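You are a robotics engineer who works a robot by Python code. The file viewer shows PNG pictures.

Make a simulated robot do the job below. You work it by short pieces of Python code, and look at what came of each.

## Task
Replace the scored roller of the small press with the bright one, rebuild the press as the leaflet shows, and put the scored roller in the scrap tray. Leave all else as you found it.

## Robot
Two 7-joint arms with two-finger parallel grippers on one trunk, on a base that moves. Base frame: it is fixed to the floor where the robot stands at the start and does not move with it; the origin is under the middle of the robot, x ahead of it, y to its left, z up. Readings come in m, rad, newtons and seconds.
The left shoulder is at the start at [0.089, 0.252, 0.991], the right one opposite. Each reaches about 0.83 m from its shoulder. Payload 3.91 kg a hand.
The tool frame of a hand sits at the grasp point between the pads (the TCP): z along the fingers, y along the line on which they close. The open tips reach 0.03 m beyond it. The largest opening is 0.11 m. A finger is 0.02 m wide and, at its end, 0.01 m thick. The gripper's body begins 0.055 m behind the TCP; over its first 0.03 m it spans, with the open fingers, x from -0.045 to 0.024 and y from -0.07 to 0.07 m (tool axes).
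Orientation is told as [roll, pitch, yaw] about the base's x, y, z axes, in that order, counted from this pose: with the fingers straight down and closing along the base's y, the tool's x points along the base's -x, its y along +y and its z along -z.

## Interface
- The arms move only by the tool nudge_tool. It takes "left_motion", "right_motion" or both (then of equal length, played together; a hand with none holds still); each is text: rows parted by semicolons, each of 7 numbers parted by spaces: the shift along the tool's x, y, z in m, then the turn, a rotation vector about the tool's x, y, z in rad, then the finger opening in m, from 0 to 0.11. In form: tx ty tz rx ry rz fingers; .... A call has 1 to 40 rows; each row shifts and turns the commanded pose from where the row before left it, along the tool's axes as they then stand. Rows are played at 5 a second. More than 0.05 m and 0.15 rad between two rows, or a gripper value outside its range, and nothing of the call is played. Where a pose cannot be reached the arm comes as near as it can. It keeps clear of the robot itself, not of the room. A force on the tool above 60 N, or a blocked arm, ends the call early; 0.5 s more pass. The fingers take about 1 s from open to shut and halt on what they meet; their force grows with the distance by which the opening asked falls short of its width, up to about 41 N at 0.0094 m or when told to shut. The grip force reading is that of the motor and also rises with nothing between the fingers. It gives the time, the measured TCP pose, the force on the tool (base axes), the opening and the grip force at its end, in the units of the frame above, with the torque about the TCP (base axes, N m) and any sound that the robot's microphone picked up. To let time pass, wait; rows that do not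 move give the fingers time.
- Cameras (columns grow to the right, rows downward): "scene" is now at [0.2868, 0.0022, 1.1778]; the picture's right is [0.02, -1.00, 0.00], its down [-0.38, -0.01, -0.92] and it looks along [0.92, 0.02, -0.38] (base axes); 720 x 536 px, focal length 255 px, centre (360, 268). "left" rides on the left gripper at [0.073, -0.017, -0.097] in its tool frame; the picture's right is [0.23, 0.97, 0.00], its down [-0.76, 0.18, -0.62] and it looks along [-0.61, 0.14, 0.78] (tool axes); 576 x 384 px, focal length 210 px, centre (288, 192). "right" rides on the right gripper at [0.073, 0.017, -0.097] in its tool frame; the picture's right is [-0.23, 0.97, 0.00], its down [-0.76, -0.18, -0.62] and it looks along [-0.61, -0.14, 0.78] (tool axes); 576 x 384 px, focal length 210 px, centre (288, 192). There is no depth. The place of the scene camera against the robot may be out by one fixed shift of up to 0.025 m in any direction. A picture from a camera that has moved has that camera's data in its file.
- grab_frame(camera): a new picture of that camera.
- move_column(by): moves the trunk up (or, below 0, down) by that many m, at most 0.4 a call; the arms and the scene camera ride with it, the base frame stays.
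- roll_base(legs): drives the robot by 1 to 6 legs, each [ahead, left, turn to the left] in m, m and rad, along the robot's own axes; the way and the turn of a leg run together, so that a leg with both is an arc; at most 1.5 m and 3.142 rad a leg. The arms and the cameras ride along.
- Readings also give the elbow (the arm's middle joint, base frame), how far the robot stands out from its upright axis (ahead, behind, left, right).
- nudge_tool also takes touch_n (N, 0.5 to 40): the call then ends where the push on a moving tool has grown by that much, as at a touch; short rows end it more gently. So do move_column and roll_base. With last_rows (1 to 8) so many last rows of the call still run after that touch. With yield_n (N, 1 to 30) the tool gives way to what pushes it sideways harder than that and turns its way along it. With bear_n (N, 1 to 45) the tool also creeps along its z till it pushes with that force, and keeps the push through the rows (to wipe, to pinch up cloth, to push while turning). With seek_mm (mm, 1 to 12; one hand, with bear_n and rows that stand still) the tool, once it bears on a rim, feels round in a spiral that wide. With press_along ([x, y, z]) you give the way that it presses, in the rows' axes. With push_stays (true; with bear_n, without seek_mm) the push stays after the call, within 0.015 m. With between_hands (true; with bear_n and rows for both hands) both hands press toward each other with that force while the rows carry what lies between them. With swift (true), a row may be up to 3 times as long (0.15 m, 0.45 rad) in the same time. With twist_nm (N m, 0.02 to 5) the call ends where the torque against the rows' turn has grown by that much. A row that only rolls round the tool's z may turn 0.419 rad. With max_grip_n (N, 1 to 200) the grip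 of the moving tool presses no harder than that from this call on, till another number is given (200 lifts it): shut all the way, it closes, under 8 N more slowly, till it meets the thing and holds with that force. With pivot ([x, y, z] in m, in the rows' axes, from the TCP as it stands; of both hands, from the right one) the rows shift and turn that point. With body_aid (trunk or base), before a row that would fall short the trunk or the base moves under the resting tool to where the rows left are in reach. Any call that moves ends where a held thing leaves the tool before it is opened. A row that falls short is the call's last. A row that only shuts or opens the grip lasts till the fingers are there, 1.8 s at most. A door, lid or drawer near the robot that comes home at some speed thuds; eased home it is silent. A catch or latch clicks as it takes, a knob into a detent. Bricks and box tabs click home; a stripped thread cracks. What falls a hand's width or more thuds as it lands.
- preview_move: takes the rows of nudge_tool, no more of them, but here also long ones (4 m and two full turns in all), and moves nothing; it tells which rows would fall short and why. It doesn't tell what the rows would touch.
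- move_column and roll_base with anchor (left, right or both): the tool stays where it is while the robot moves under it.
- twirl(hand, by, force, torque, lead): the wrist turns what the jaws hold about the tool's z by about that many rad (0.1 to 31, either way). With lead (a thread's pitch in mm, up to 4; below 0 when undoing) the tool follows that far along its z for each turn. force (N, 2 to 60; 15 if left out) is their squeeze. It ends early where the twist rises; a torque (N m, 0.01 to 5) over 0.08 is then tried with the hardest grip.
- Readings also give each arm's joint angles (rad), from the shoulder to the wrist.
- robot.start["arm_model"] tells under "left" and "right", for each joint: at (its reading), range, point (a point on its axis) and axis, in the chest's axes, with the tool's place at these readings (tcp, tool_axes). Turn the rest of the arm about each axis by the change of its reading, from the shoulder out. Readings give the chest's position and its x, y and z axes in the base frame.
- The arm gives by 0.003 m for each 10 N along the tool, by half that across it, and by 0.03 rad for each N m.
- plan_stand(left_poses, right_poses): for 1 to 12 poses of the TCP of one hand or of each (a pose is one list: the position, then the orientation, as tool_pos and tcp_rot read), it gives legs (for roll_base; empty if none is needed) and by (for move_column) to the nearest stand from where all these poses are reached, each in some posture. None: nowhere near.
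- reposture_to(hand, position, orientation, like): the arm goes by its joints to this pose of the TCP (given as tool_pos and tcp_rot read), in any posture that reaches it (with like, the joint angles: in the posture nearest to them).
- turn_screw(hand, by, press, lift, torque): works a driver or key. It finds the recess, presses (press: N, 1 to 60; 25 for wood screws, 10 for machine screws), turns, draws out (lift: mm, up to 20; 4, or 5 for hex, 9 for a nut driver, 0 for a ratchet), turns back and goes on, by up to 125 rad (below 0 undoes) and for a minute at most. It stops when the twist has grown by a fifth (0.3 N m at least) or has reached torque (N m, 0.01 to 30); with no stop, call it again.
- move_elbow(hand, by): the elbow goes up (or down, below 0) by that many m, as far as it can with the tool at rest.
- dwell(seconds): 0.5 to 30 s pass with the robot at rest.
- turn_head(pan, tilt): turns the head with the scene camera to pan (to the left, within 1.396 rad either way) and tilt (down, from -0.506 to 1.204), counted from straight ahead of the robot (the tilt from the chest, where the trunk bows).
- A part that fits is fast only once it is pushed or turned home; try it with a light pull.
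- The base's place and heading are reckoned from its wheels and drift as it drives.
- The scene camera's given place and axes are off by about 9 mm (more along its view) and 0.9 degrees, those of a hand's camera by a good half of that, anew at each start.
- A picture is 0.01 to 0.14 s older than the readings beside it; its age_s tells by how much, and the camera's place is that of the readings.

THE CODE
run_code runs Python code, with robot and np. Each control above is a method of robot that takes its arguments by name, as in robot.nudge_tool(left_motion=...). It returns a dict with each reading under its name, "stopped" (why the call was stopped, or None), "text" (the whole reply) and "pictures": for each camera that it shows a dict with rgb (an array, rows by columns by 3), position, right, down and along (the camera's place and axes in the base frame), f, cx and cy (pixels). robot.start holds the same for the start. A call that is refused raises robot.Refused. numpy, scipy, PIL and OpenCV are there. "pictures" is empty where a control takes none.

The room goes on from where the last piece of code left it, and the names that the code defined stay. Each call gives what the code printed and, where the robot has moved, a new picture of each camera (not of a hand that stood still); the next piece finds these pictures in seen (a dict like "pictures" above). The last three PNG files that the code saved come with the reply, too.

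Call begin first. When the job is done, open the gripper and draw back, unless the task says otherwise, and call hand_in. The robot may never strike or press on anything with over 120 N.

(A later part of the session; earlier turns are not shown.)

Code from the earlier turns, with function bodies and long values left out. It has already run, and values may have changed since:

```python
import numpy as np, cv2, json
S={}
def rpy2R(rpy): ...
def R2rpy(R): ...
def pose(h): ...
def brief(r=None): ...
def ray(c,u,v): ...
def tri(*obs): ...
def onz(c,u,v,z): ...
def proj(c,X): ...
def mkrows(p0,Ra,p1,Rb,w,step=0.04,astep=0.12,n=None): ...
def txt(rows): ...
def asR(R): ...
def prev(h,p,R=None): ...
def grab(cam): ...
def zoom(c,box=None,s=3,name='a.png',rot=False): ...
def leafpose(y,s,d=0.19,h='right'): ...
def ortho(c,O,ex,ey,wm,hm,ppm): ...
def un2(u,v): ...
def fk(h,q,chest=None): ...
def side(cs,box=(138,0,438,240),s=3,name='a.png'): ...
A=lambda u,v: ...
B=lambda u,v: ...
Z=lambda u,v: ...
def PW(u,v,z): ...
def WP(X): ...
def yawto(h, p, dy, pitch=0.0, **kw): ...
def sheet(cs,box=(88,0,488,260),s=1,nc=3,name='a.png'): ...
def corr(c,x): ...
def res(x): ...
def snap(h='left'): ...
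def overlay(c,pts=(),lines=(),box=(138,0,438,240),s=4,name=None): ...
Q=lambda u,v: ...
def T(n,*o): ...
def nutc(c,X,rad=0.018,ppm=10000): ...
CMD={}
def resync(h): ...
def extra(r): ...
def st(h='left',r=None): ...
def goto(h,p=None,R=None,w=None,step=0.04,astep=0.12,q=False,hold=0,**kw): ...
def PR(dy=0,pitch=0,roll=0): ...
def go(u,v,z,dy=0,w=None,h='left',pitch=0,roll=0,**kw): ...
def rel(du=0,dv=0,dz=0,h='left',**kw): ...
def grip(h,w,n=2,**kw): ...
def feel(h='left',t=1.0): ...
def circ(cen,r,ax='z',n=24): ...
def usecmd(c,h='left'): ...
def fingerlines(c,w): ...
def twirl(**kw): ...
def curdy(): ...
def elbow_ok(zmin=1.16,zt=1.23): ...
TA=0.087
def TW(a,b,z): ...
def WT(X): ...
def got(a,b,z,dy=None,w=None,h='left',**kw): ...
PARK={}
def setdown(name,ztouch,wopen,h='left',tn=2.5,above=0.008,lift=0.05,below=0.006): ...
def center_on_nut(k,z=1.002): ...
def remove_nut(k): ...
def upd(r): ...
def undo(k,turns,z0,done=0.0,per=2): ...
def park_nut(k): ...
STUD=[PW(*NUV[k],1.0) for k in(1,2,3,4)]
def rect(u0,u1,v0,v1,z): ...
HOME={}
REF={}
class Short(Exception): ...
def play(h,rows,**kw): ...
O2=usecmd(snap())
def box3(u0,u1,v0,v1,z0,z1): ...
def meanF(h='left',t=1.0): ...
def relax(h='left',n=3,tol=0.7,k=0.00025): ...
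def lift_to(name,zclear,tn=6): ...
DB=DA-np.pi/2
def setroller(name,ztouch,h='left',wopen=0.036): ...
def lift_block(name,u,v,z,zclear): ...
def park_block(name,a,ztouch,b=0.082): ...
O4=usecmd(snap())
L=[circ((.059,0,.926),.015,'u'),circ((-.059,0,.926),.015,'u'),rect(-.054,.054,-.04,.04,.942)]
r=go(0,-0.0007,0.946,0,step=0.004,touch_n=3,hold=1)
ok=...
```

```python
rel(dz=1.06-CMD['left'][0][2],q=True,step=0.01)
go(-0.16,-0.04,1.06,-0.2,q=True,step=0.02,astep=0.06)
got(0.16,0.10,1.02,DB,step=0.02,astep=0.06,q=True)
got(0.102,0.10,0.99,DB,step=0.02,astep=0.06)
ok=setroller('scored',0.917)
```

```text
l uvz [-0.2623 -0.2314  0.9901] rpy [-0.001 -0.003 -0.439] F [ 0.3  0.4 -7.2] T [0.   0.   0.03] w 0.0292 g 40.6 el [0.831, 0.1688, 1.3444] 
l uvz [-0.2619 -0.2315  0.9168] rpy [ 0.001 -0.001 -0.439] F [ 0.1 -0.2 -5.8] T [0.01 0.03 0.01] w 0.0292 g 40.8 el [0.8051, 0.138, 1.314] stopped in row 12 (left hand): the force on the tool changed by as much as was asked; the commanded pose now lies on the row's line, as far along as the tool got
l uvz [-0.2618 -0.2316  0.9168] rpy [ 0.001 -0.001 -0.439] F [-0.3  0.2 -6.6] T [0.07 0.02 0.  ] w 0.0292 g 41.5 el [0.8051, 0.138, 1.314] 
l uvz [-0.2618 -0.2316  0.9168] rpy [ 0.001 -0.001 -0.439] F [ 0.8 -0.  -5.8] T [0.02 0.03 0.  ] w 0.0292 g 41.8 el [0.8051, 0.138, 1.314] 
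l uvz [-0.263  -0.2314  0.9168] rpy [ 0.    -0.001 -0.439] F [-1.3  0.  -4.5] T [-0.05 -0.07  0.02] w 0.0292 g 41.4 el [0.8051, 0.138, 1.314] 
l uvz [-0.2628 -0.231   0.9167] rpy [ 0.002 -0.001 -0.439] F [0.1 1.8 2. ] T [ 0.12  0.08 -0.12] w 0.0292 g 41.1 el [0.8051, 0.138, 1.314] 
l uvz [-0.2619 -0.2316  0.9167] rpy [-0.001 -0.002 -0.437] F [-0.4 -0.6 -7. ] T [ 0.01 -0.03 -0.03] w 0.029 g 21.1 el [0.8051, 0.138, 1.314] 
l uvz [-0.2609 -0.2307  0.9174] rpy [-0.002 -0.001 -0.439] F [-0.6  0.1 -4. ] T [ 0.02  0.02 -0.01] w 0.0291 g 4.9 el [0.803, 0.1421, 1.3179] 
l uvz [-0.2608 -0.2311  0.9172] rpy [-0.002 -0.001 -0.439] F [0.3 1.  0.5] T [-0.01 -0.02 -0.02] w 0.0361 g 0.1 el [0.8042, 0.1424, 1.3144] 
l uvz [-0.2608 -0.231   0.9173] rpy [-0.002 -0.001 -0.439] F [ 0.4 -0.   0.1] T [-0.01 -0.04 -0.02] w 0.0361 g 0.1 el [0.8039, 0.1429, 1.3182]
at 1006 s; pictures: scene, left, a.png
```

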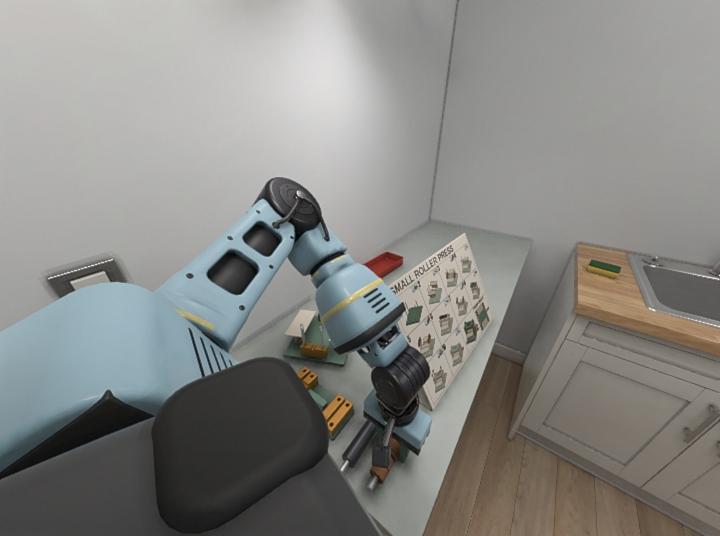

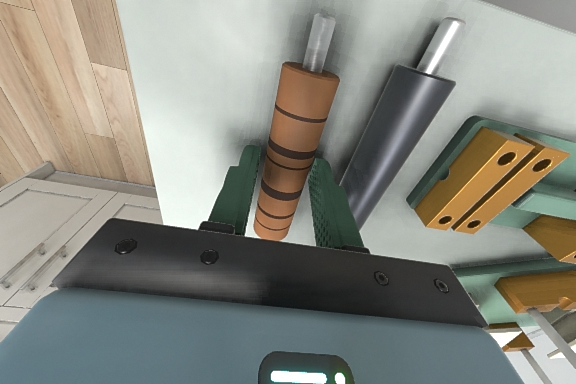

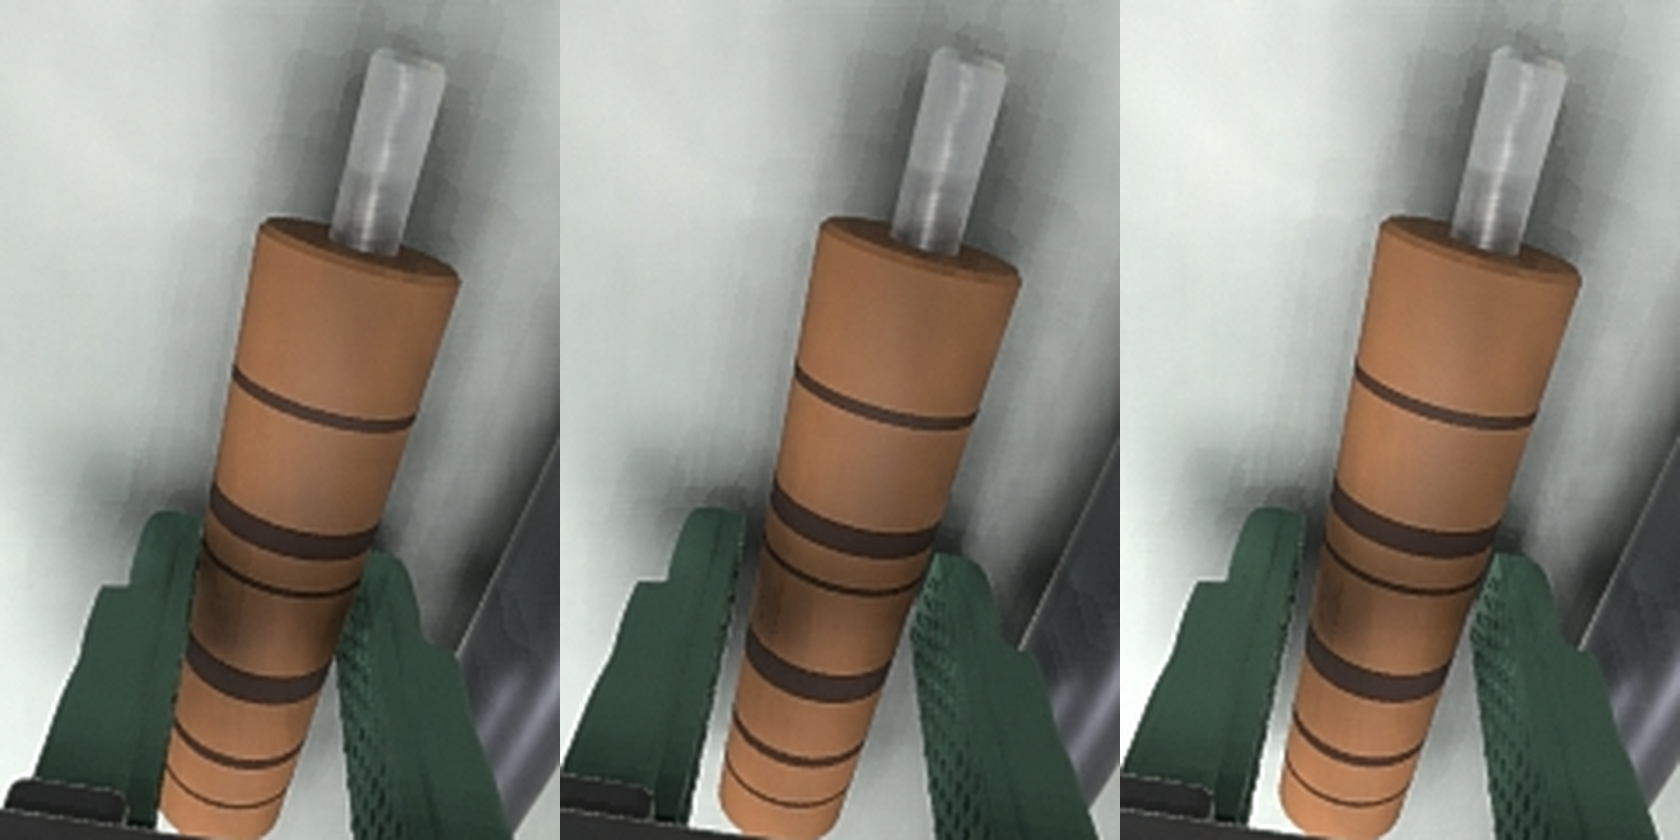

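```python
c=snap();print('front edge',WT(onz(c,118,2,0.882)),WT(onz(c,162,215,0.882)))
grip('left',0.04,2)
rel(dz=0.05,step=0.008,q=True)
got(0.16,0.10,1.03,DB,q=True);go(-0.12,0,1.08,0,q=True)
goto('right',[0.3,0.14,1.15],[0,0,TA-np.pi/2],step=0.025,astep=0.05)
prev('right',TW(0.044,0.10,0.91),PR(DB))
got(0.044,0.10,1.0,DB,h='right',step=0.02)
print(S['right_joint angles'],S['right_elbow'])
```

```text
front edge [0.0044 0.0358 0.882 ] [0.0049 0.1848 0.882 ]
l uvz [-0.2608 -0.2309  0.9172] rpy [ 0.    -0.001 -0.439] F [ 0.2 -1.1 -0.2] T [ 0.   -0.01  0.03] w 0.0402 g 0.1 el [0.8064, 0.1409, 1.3157] 
r uvz [-0.4215 -0.4593  1.1485] rpy [ 0.002 -0.005 -0.438] F [-0.7 -0.  -6.7] T [0.06 0.05 0.02] w 0.0293 g 41.2 el [-0.0006, 0.2086, 1.3437] 
right hand would fall short: row 8, 9 (row 8: the arm would meet the robot's body; short by 0.008 m and 0.0 rad; no clear posture reaches the last pose from here; it does with the base 0.071 m ahead and 0.071 to the left; it does with the tool turned by [0.017, -0.262, 0.0] rad about the base axes; with body_aid the robot looks for a place from which the rows are in reach)
Traceback (most recent call last):
  File "code66", line 8, in <module>
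    got(0.044,0.10,1.0,DB,h='right',step=0.02)
    ~~~^^^^^^^^^^^^^^^^^^^^^^^^^^^^^^^^^^^^^^^
  File "code43", line 7, in got
    def got(a,b,z,dy=None,w=None,h='left',**kw): return goto(h,TW(a,b,z),PR(DA if dy is None else dy),w,**kw)
                                                        ~~~~^^^^^^^^^^^^^^^^^^^^^^^^^^^^^^^^^^^^^^^^^^^^^^^^^
  File "code31", line 38, in goto
    r=play(h,mkrows(p0,Ra,p,R,w,step,astep)+[[0,0,0,0,0,0,w]]*hold,**kw)
  File "code54", line 7, in play
    resync(h);raise Short([l for l in r['text'].split('\n') if 'reach' in l or 'stop' in l])
              ^^^^^^^^^^^^^^^^^^^^^^^^^^^^^^^^^^^^^^^^^^^^^^^^^^^^^^^^^^^^^^^^^^^^^^^^^^^^^^
Short: ["right hand out of reach, approached as far as the arm can: row 13 (row 13: the arm would meet the robot's body; short by 0.009 m and 0.0 rad)", 'stops so far: 2, the hardest at 73 N']
at 1018 s; pictures: scene, right, left
```

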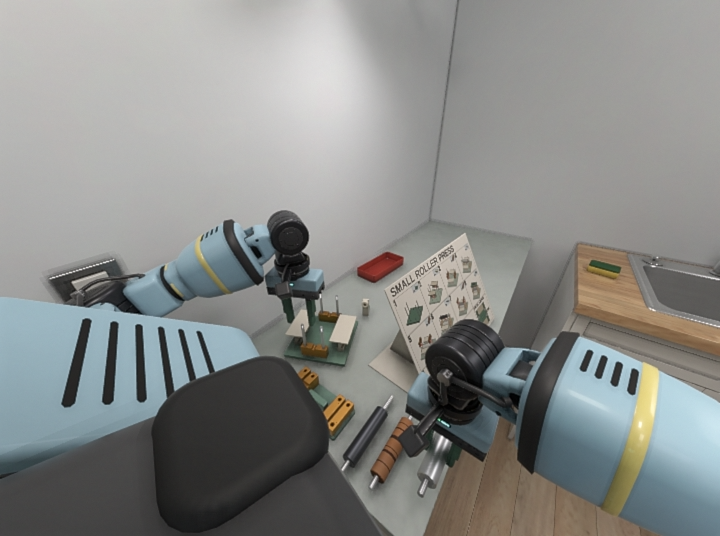

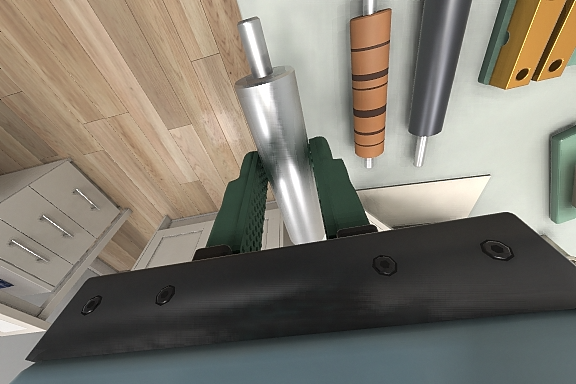

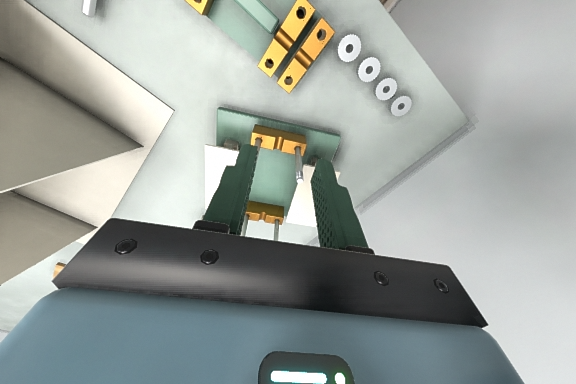

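```python
print(WT(CMD['right'][0]),S['right_joint angles'],S['right_elbow'])
for b in(0.085,0.10,0.12):
  for roll in(0.08,0.12,0.16,0.2):
    R=PR(DB,0,roll);p=TW(0.046,b,0.897)-0.02*R[:,2]
    p0,Ra=CMD['right'];mid=p+[0,0,0.09]
    rows=mkrows(p0,Ra,mid,R,0,0.02,0.05)+mkrows(mid,R,p,R,0,0.02)
    print(b,roll,robot.preview_move(right_motion=txt(rows))['text'][:150])
```

```text
[0.0223 0.0958 1.0155] [1.726, -0.311, -1.744, 1.337, -1.522, 1.4, -1.768] [0.198, 0.1812, 1.2561]
0.085 0.08 right hand would fall short: row 5, 6 (row 5: the arm would meet the robot's body; short by 0.009 m and 0.0 rad; no clear posture reaches the last pos
0.085 0.12 every row is in reach
0.085 0.16 every row is in reach
0.085 0.2 every row is in reach
0.1 0.08 right hand would fall short: row 1, 2 (row 1: the arm would meet the robot's body; short by 0.012 m and 0.035 rad; no clear posture reaches the last p
0.1 0.12 right hand would fall short: row 8 (row 8: the arm would meet the robot's body; short by 0.009 m and 0.0 rad; the last pose is in reach with the trunk
0.1 0.16 every row is in reach
0.1 0.2 every row is in reach
0.12 0.08 right hand would fall short: row 1, 2 (row 1: the arm would meet the robot's body; short by 0.017 m and 0.035 rad; no clear posture reaches the last p
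0.12 0.12 right hand would fall short: row 2, 6, 8 (row 2: the arm would meet the robot's body; short by 0.01 m and 0.035 rad; the last pose is in reach with th
0.12 0.16 right hand would fall short: row 9 (row 9: the arm would meet the robot's body; short by 0.009 m and 0.0 rad; the last pose is in reach with the trunk
0.12 0.2 every row is in reach
at 1018 s; pictures: scene
```

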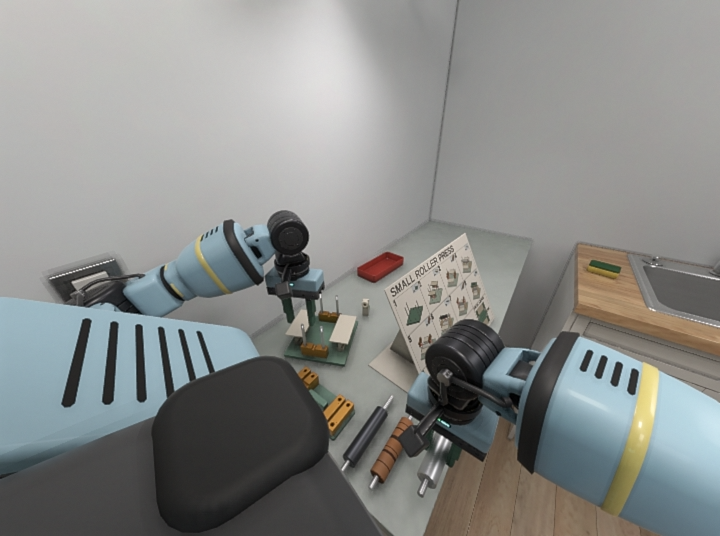

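```python
R=PR(DB,0,0.14);p=TW(0.048,0.085,0.897)-0.02*R[:,2]
goto('right',p+[0,0,0.09],R,step=0.02,astep=0.05)
goto('right',p+[0,0,0.012],R,step=0.01,hold=1)
c=grab('right');zoom(c,(138,0,438,240),4,'b.png')
ok=setroller('bright',p[2],h='right')
```

```text
r uvz [-0.3006 -0.2757  1.0082] rpy [ 0.134  0.005 -0.448] F [ 0.   0.8 -6.6] T [-0.    0.06  0.05] w 0.0293 g 41.4 el [0.1934, 0.1803, 1.2406] 
r uvz [-0.3012 -0.2776  0.93  ] rpy [ 0.134  0.005 -0.448] F [ 0.5 -0.6 -7. ] T [ 0.01  0.1  -0.03] w 0.0293 g 40.4 el [0.1998, 0.1871, 1.1938] 
r uvz [-0.3023 -0.2758  0.9208] rpy [ 0.134  0.004 -0.447] F [ 0.5 -0.2 -5.5] T [-0.01  0.04 -0.01] w 0.0293 g 41.3 el [0.201, 0.1872, 1.1913] stopped in row 7 (right hand): the force on the tool changed by as much as was asked; the commanded pose now lies on the row's line, as far along as the tool got
r uvz [-0.3023 -0.2758  0.9208] rpy [ 0.134  0.004 -0.447] F [-0.3 -0.3 -6.3] T [0.   0.02 0.  ] w 0.0293 g 40.6 el [0.2028, 0.1896, 1.1927] 
r uvz [-0.3017 -0.2767  0.9204] rpy [ 0.132  0.002 -0.451] F [ 0.2  0.6 -6.9] T [-0.    0.06 -0.01] w 0.0293 g 41.2 el [0.2028, 0.1896, 1.1927] 
r uvz [-0.3016 -0.2766  0.9201] rpy [ 0.135 -0.002 -0.45 ] F [ 0.2 -0.2 -4.1] T [-0.02 -0.1   0.  ] w 0.0293 g 40.9 el [0.2028, 0.1896, 1.1927] 
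r uvz [-0.3016 -0.2766  0.9201] rpy [ 0.135 -0.002 -0.448] F [-0.5 -0.3 -3.7] T [-0.08 -0.13 -0.01] w 0.0293 g 41.0 el [0.2028, 0.1896, 1.1927] 
r uvz [-0.3019 -0.2769  0.9191] rpy [ 0.133 -0.006 -0.449] F [ 0.5  0.1 -6. ] T [-0.    0.04  0.  ] w 0.0293 g 21.1 el [0.2028, 0.1896, 1.1927] 
r uvz [-0.3012 -0.2768  0.9218] rpy [ 0.132 -0.006 -0.449] F [-0.7 -1.2 -3.7] T [-0.02 -0.01 -0.03] w 0.0294 g 4.6 el [0.2028, 0.1896, 1.1927] 
r uvz [-0.3018 -0.2771  0.9212] rpy [ 0.131 -0.005 -0.449] F [-0.1 -1.4 -0.7] T [-0.03  0.02  0.02] w 0.0364 g 0.2 el [0.2031, 0.1929, 1.1942] 
r uvz [-0.3018 -0.277   0.9214] rpy [ 0.13  -0.007 -0.449] F [ 0.4 -1.4 -0.7] T [-0.04 -0.   -0.03] w 0.0364 g 0.4 el [0.2031, 0.1929, 1.1942]
at 1037 s; pictures: scene, right, b.png, a.png
```

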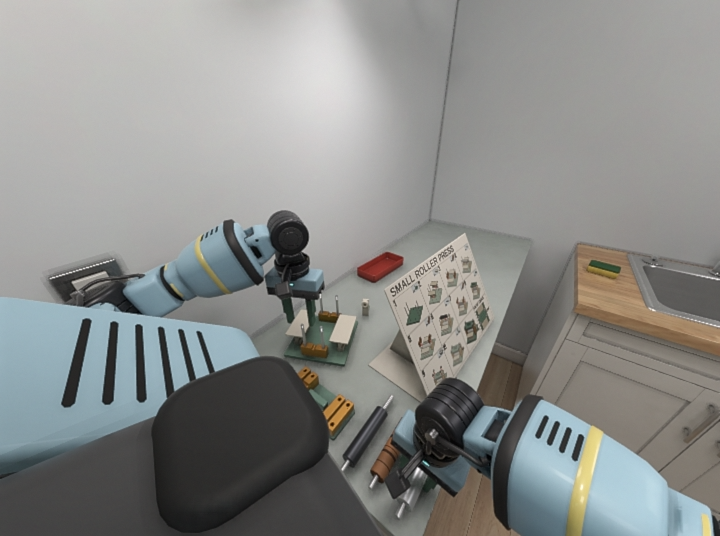

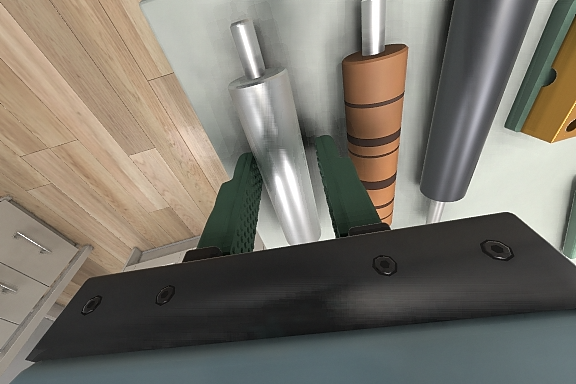

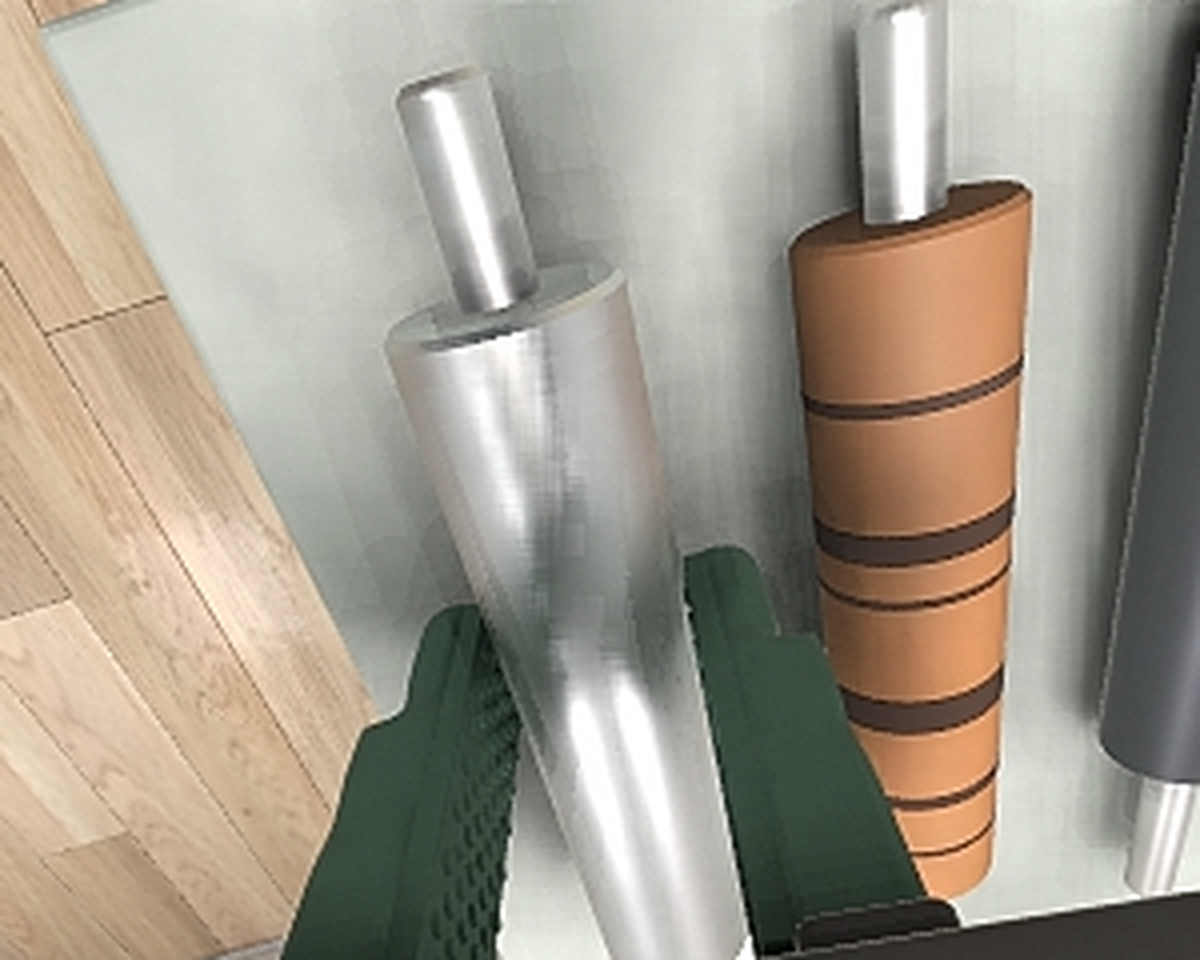

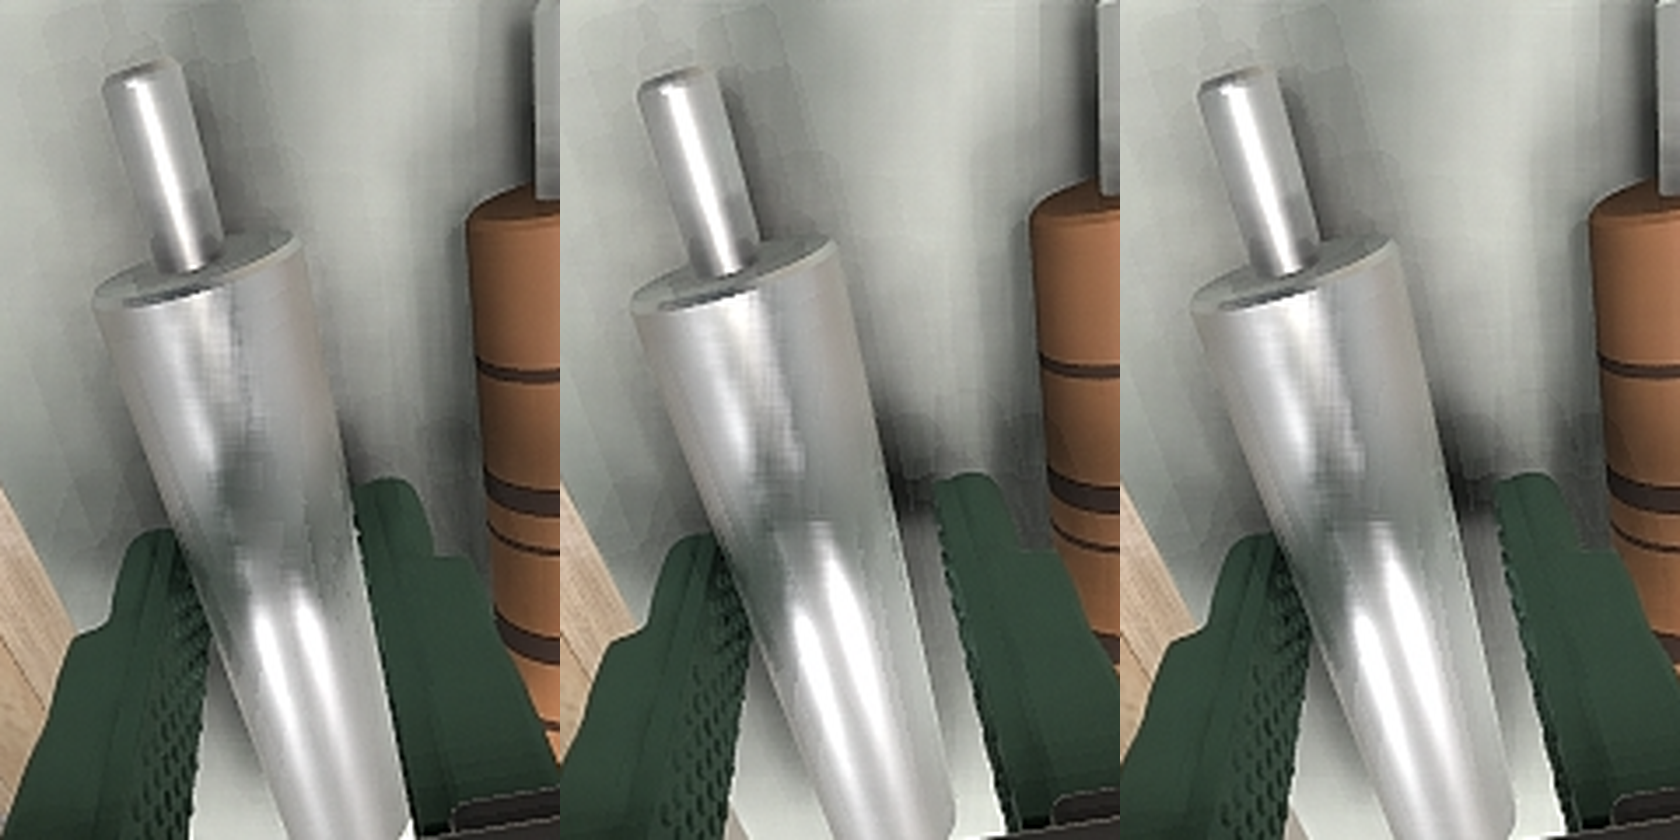

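```python
a=snap('right');grip('right',0.041,3);feel('right',2);b=snap('right');feel('right',3);c=snap('right')
sheet([a,b,c],box=(208,0,368,240),s=3.5,nc=3)
```

```text
r uvz [-0.3015 -0.2767  0.9196] rpy [ 0.133 -0.006 -0.448] F [-0.  -0.7 -0.4] T [0.01 0.01 0.04] w 0.0415 g 0.0 el [0.2031, 0.1929, 1.1942] 
r uvz [-0.3015 -0.2768  0.9196] rpy [ 0.13  -0.007 -0.448] F [-0.6  0.1 -0.2] T [ 0.   -0.01 -0.02] w 0.0415 g 0.1 el [0.2031, 0.1929, 1.1942] 
r uvz [-0.3015 -0.2768  0.9196] rpy [ 0.13  -0.005 -0.449] F [ 0.3 -0.5  0. ] T [ 0.   -0.01 -0.03] w 0.0415 g 0.0 el [0.2031, 0.1929, 1.1942]
at 1044 s; pictures: scene, right, a.png
```

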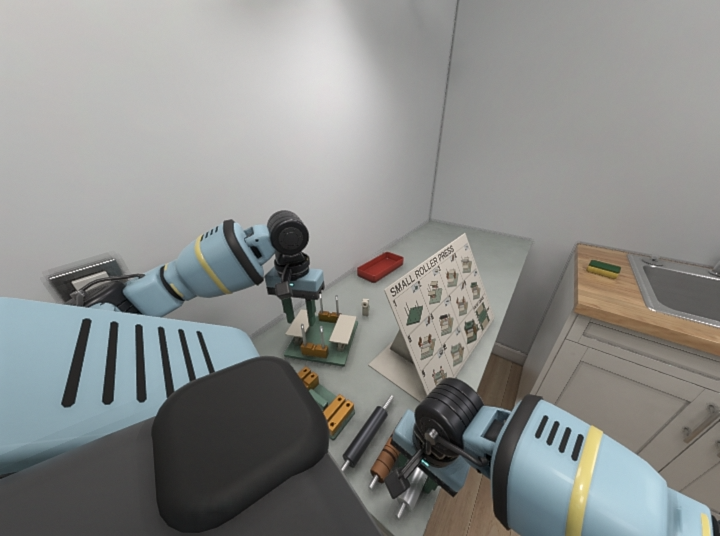

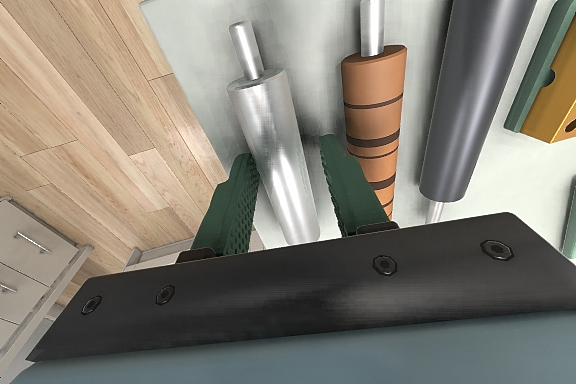

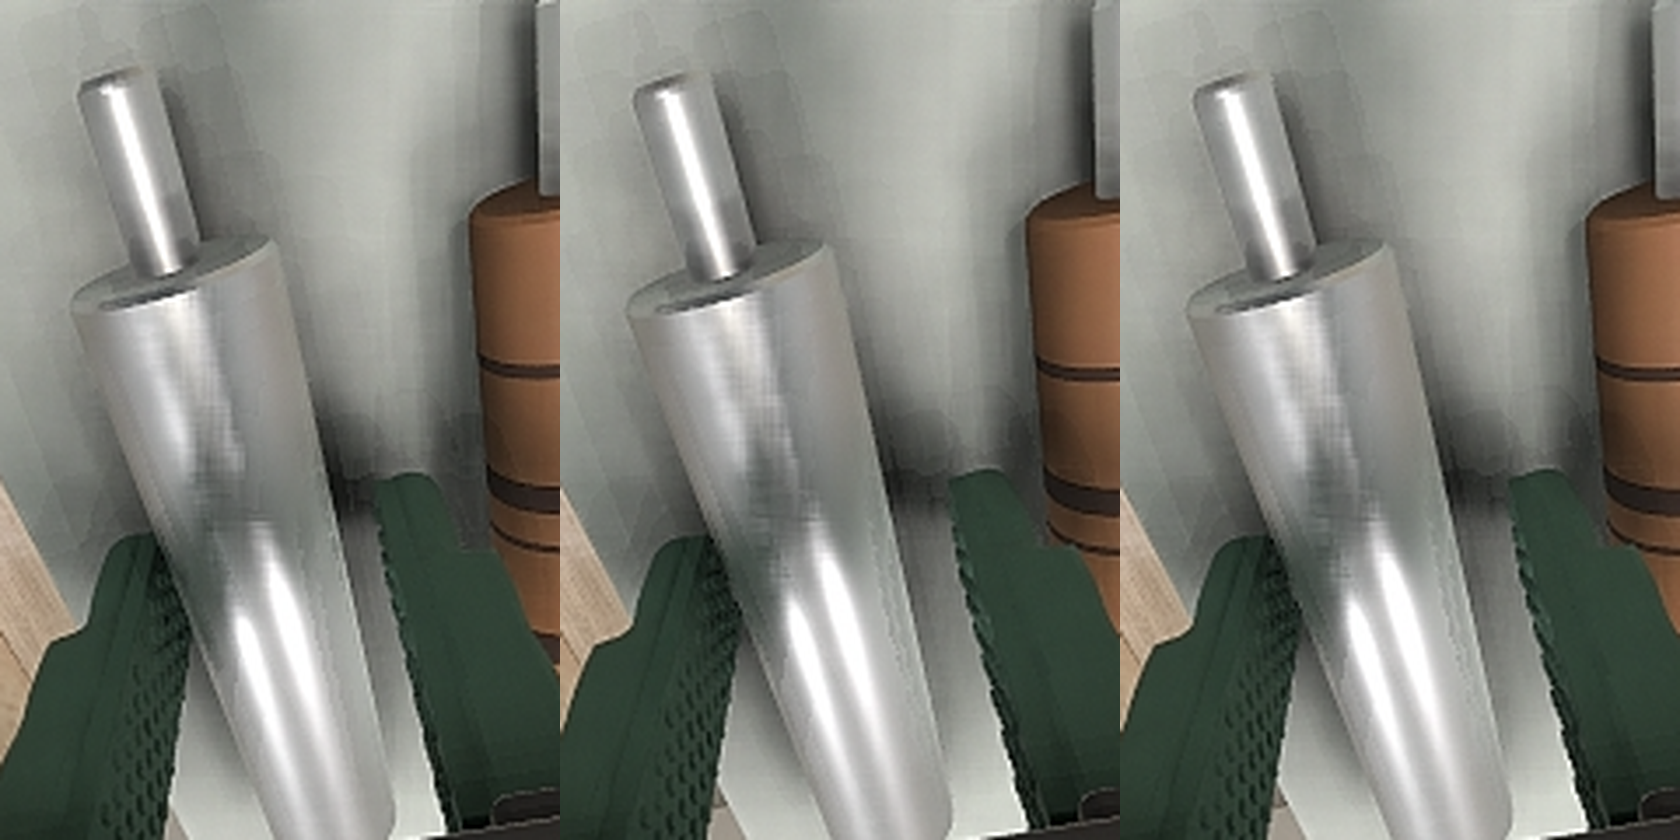

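```python
p,R=CMD['right'];goto('right',p-0.002*R[:,1],q=True,hold=1)
p,R=CMD['right'];goto('right',p-0.04*R[:,2],step=0.005,q=True)
p,R=CMD['right'];goto('right',p-0.04*R[:,2],step=0.02,q=True)
goto('right',[0.2,0.14,1.15],[0,0,TA-np.pi/2],q=True)
got(0.16,0.10,1.03,DB,q=True)
got(0.046,0.085,0.97,DB,w=0.044,hold=1)
c=usecmd(snap())
def rollerlines(a,b,z=0.897,yaw=0,l=0.059,r=0.015):
    L=[];t=np.linspace(0,2*np.pi,25)
    for s,rr in((-l,r),(l,r),(-0.0795,0.005)):
        L.append([TW(a+rr*np.cos(x)+s*yaw,b+s,z+rr*np.sin(x)) for x in t])
    return L
overlay(c,[],rollerlines(0.046,0.085)+rollerlines(0.102,0.10),box=(188,0,448,240),s=5,name='a.png');
```

```text
l uvz [-0.299  -0.2745  0.9713] rpy [-0.004  0.002 -0.439] F [ 0.2 -0.2  0.5] T [-0.03  0.02 -0.01] w 0.0442 g 0.1 el [0.7711, 0.1312, 1.3395]
at 1054 s; pictures: scene, right, left, a.png
```

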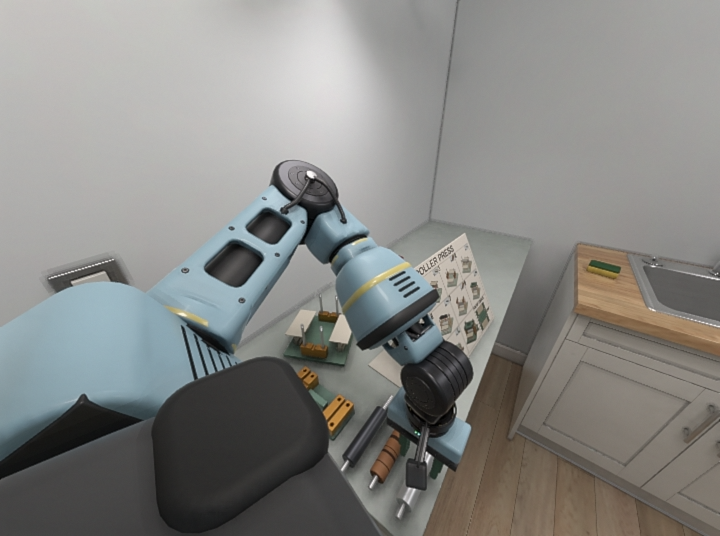

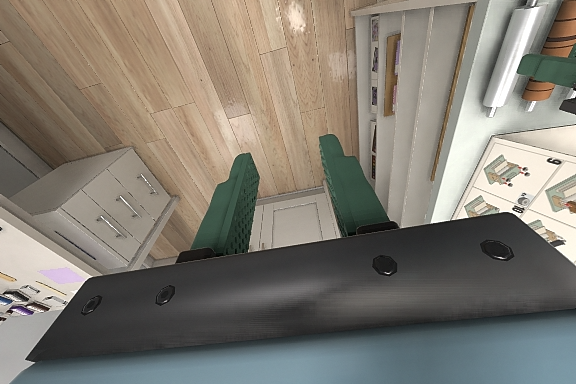

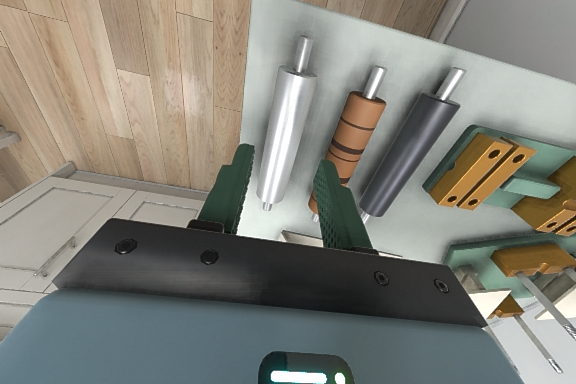

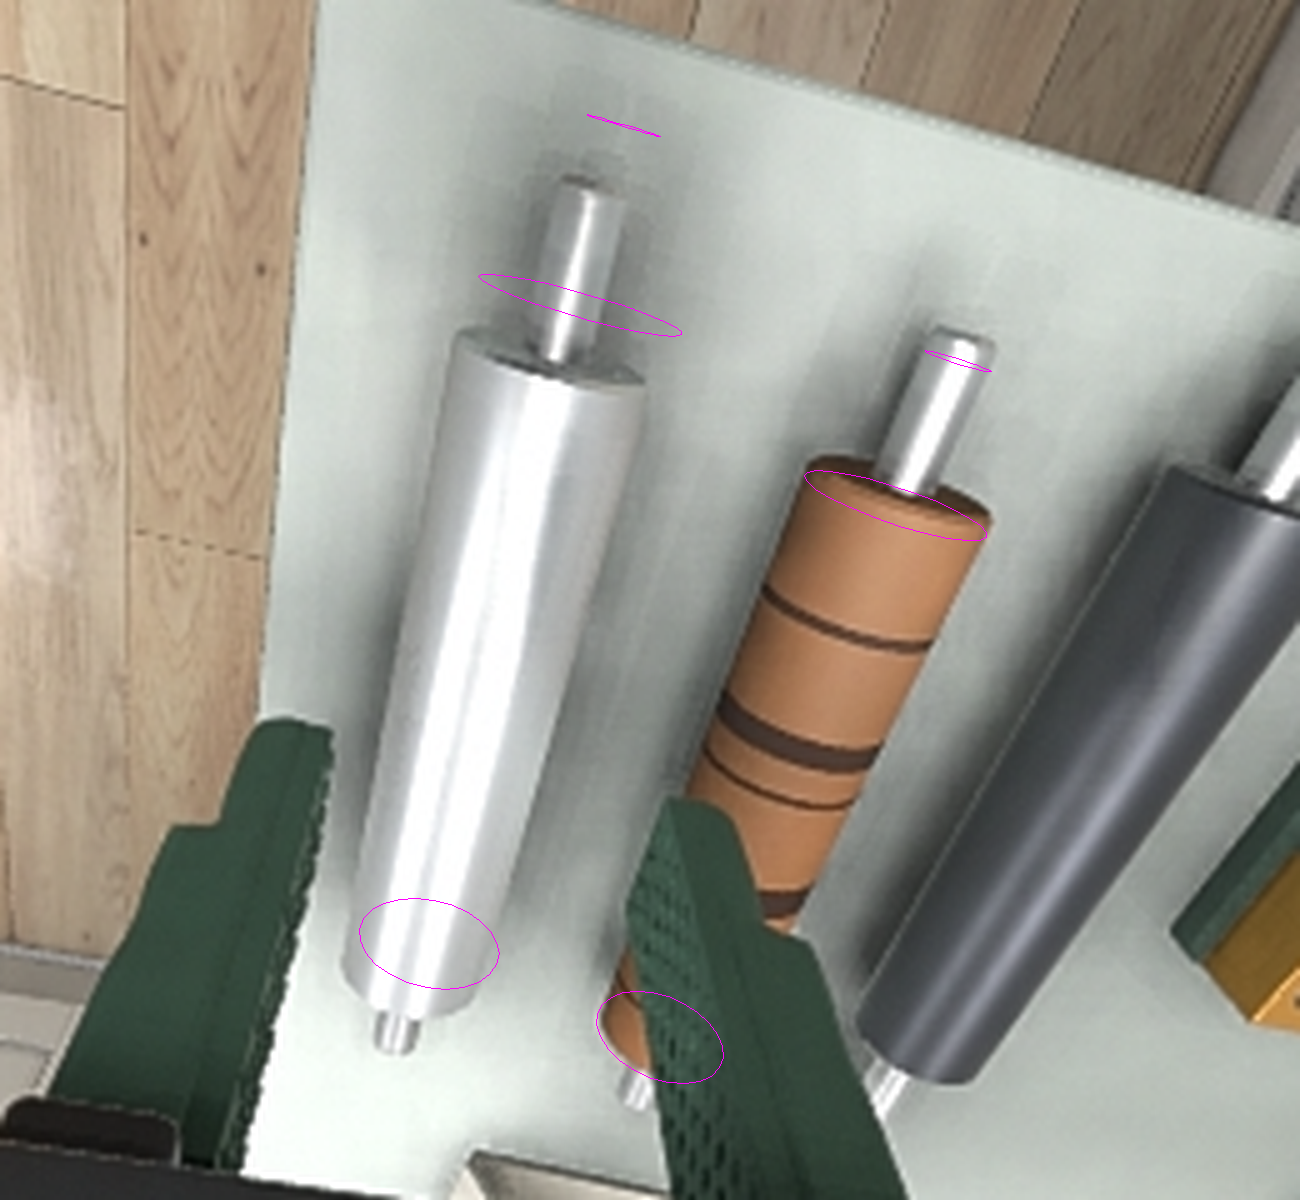

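```python
e1=WT(onz(c,188+549/5,361/5,0.897));e2=WT(onz(c,188+396/5,1040/5,0.897));print(e1,e2)
ref=REF['scored'][2];X=onz(ref,228+(848-560)/3.5,251/3.5,ref['tp'][2]-0.020);print('scored face in tool',ref['tR'].T@(X-ref['tp']))
yw=np.arctan2(e2[0]-e1[0],e2[1]-e1[1]);print(yw)
a0=e1[0]+0.0595*np.sin(yw);b0=e1[1]+0.0595*np.cos(yw);print(a0,b0)
got(a0,b0,0.96,DB+yw,w=0.041,hold=1)
r=got(a0,b0,0.917,DB+yw,step=0.004,touch_n=3,hold=1)
c=usecmd(snap())
sheet([PARK['scored'][3],c],box=(228,0,388,240),s=4,nc=2)
```

```text
[0.0433 0.0339 0.897 ] [0.0436 0.1737 0.897 ]
scored face in tool [ 0.0605 -0.0009  0.02  ]
0.0024495977938515227
0.04340589789032381 0.09341551746494442
l uvz [-0.2919 -0.281   0.9632] rpy [-0.004  0.002 -0.439] F [0.2 0.3 0. ] T [-0.03 -0.02 -0.04] w 0.0414 g 0.1 el [0.7676, 0.1252, 1.3372] 
l uvz [-0.2914 -0.2826  0.9168] rpy [-0.004  0.002 -0.439] F [-0.6 -0.  -0.1] T [ 0.01 -0.03  0.01] w 0.0414 g 0.0 el [0.7558, 0.1138, 1.3092]
at 1058 s; pictures: scene, left, a.png
```

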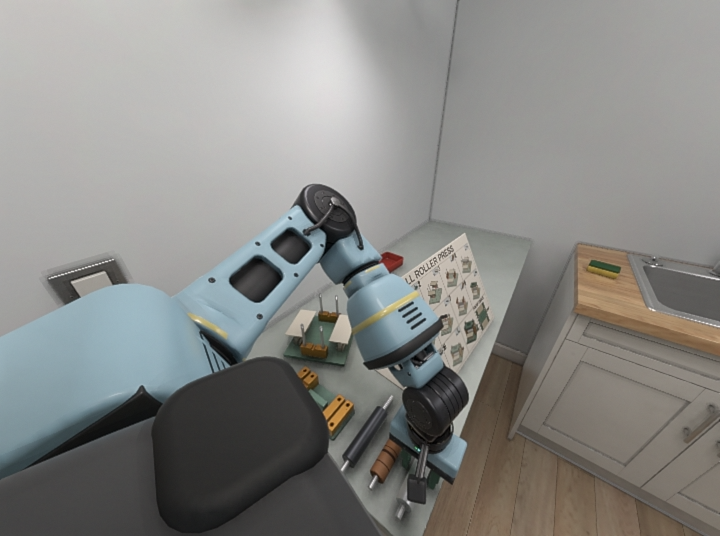

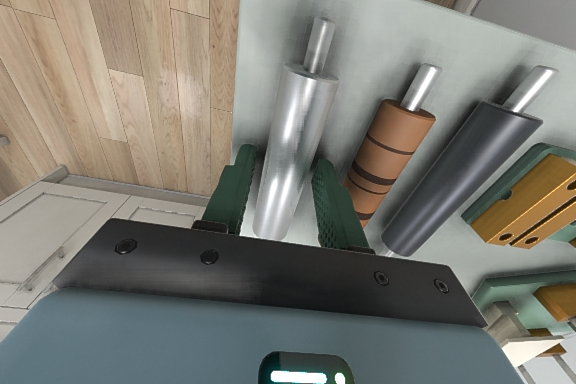

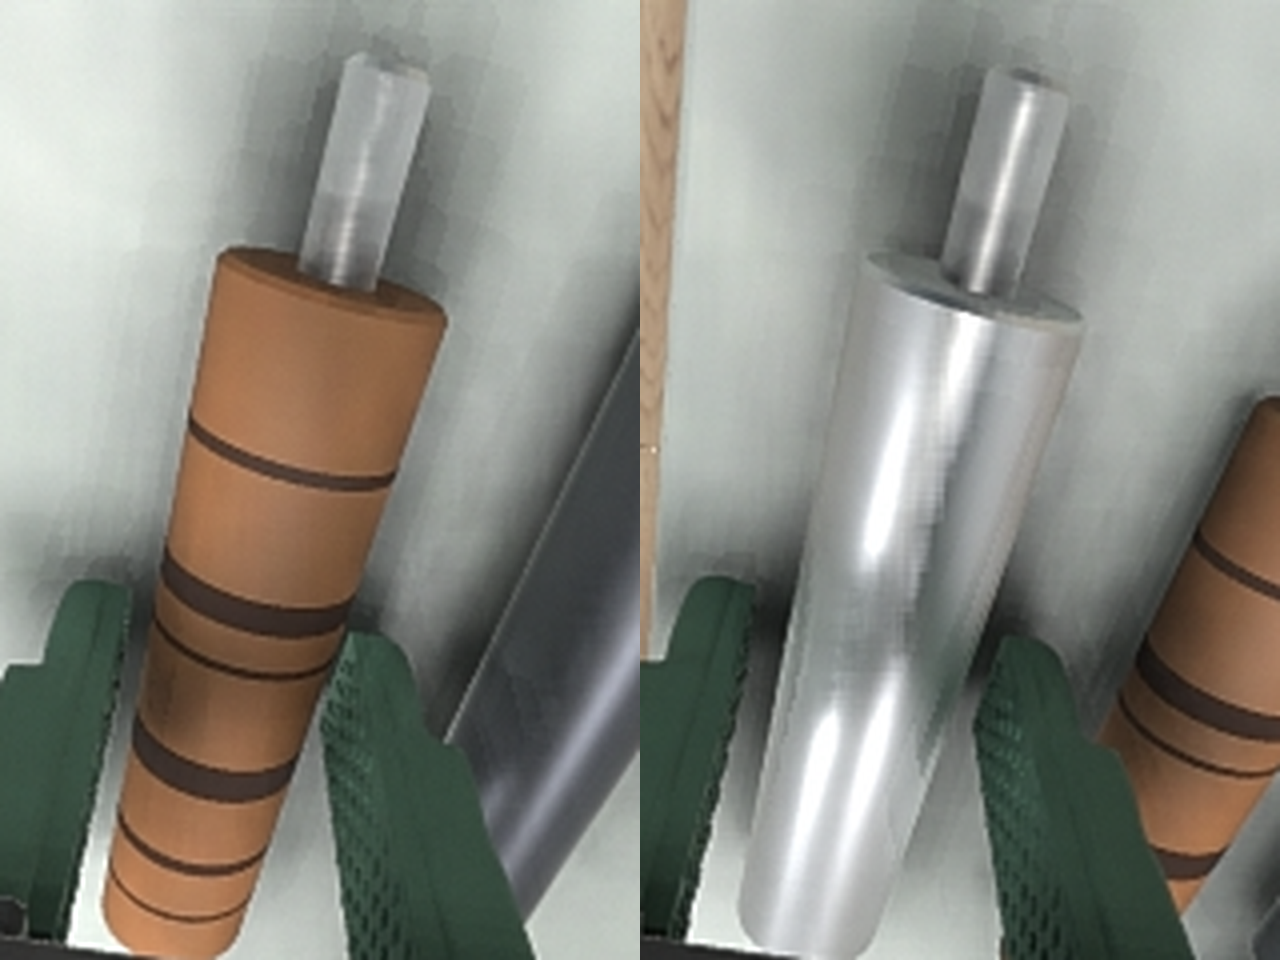

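```python
rel(dz=-0.001,q=True,hold=1)
grip('left',0.0,4,max_grip_n=200)
rel(dz=0.03,step=0.005,q=True);feel()
got(0.1,0.10,1.0,DB,step=0.02,q=True)
got(0.18,0.10,1.04,DB,step=0.02,q=True)
go(-0.14,-0.03,1.06,-0.1,q=True,step=0.02,astep=0.06)
print(HOME['scored'],[WP(x['tp']) for x in REF['scored']])
go(0.0003,-0.0003,1.06,0,step=0.02,astep=0.06,hold=1)
r=go(0.0003,-0.0003,0.966,0,step=0.005,touch_n=4,hold=1)
c=usecmd(snap())
sheet([REF['scored'][3],c],box=(228,0,388,240),s=4,nc=2)
```

```text
l uvz [-0.2912 -0.2826  0.917 ] rpy [-0.004  0.002 -0.441] F [-0.2  0.2 -0.8] T [-0.07 -0.19  0.  ] w 0.0291 g 40.7 el [0.7558, 0.1138, 1.3092] 
l uvz [-0.2919 -0.2815  0.9449] rpy [-0.004  0.002 -0.439] F [-0.4 -0.6 -6.6] T [0.01 0.01 0.02] w 0.0291 g 41.3 el [0.7599, 0.1243, 1.3294] 
[-0.0001 -0.0002  0.946 ] [array([-0.    , -0.0008,  0.946 ]), array([-0.0001, -0.0002,  0.946 ]), array([-0.0001, -0.0002,  0.956 ]), array([-0.0001, -0.0002,  0.966 ]), array([-0.0001, -0.0002,  0.976 ]), array([-0.0001, -0.0002,  0.986 ])]
l uvz [-0.0001 -0.0003  1.0605] rpy [-0.006  0.003 -0.   ] F [-0.3  0.9 -6.7] T [-0.01 -0.02  0.01] w 0.0291 g 40.9 el [0.9413, 0.3148, 1.2802] 
l uvz [0.0008 0.0002 0.966 ] rpy [-0.006  0.003 -0.   ] F [ 0.   0.4 -7.5] T [ 0.02 -0.   -0.01] w 0.0291 g 41.0 el [0.9297, 0.2909, 1.2838]
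at 1075 s; pictures: scene, left, a.png
```

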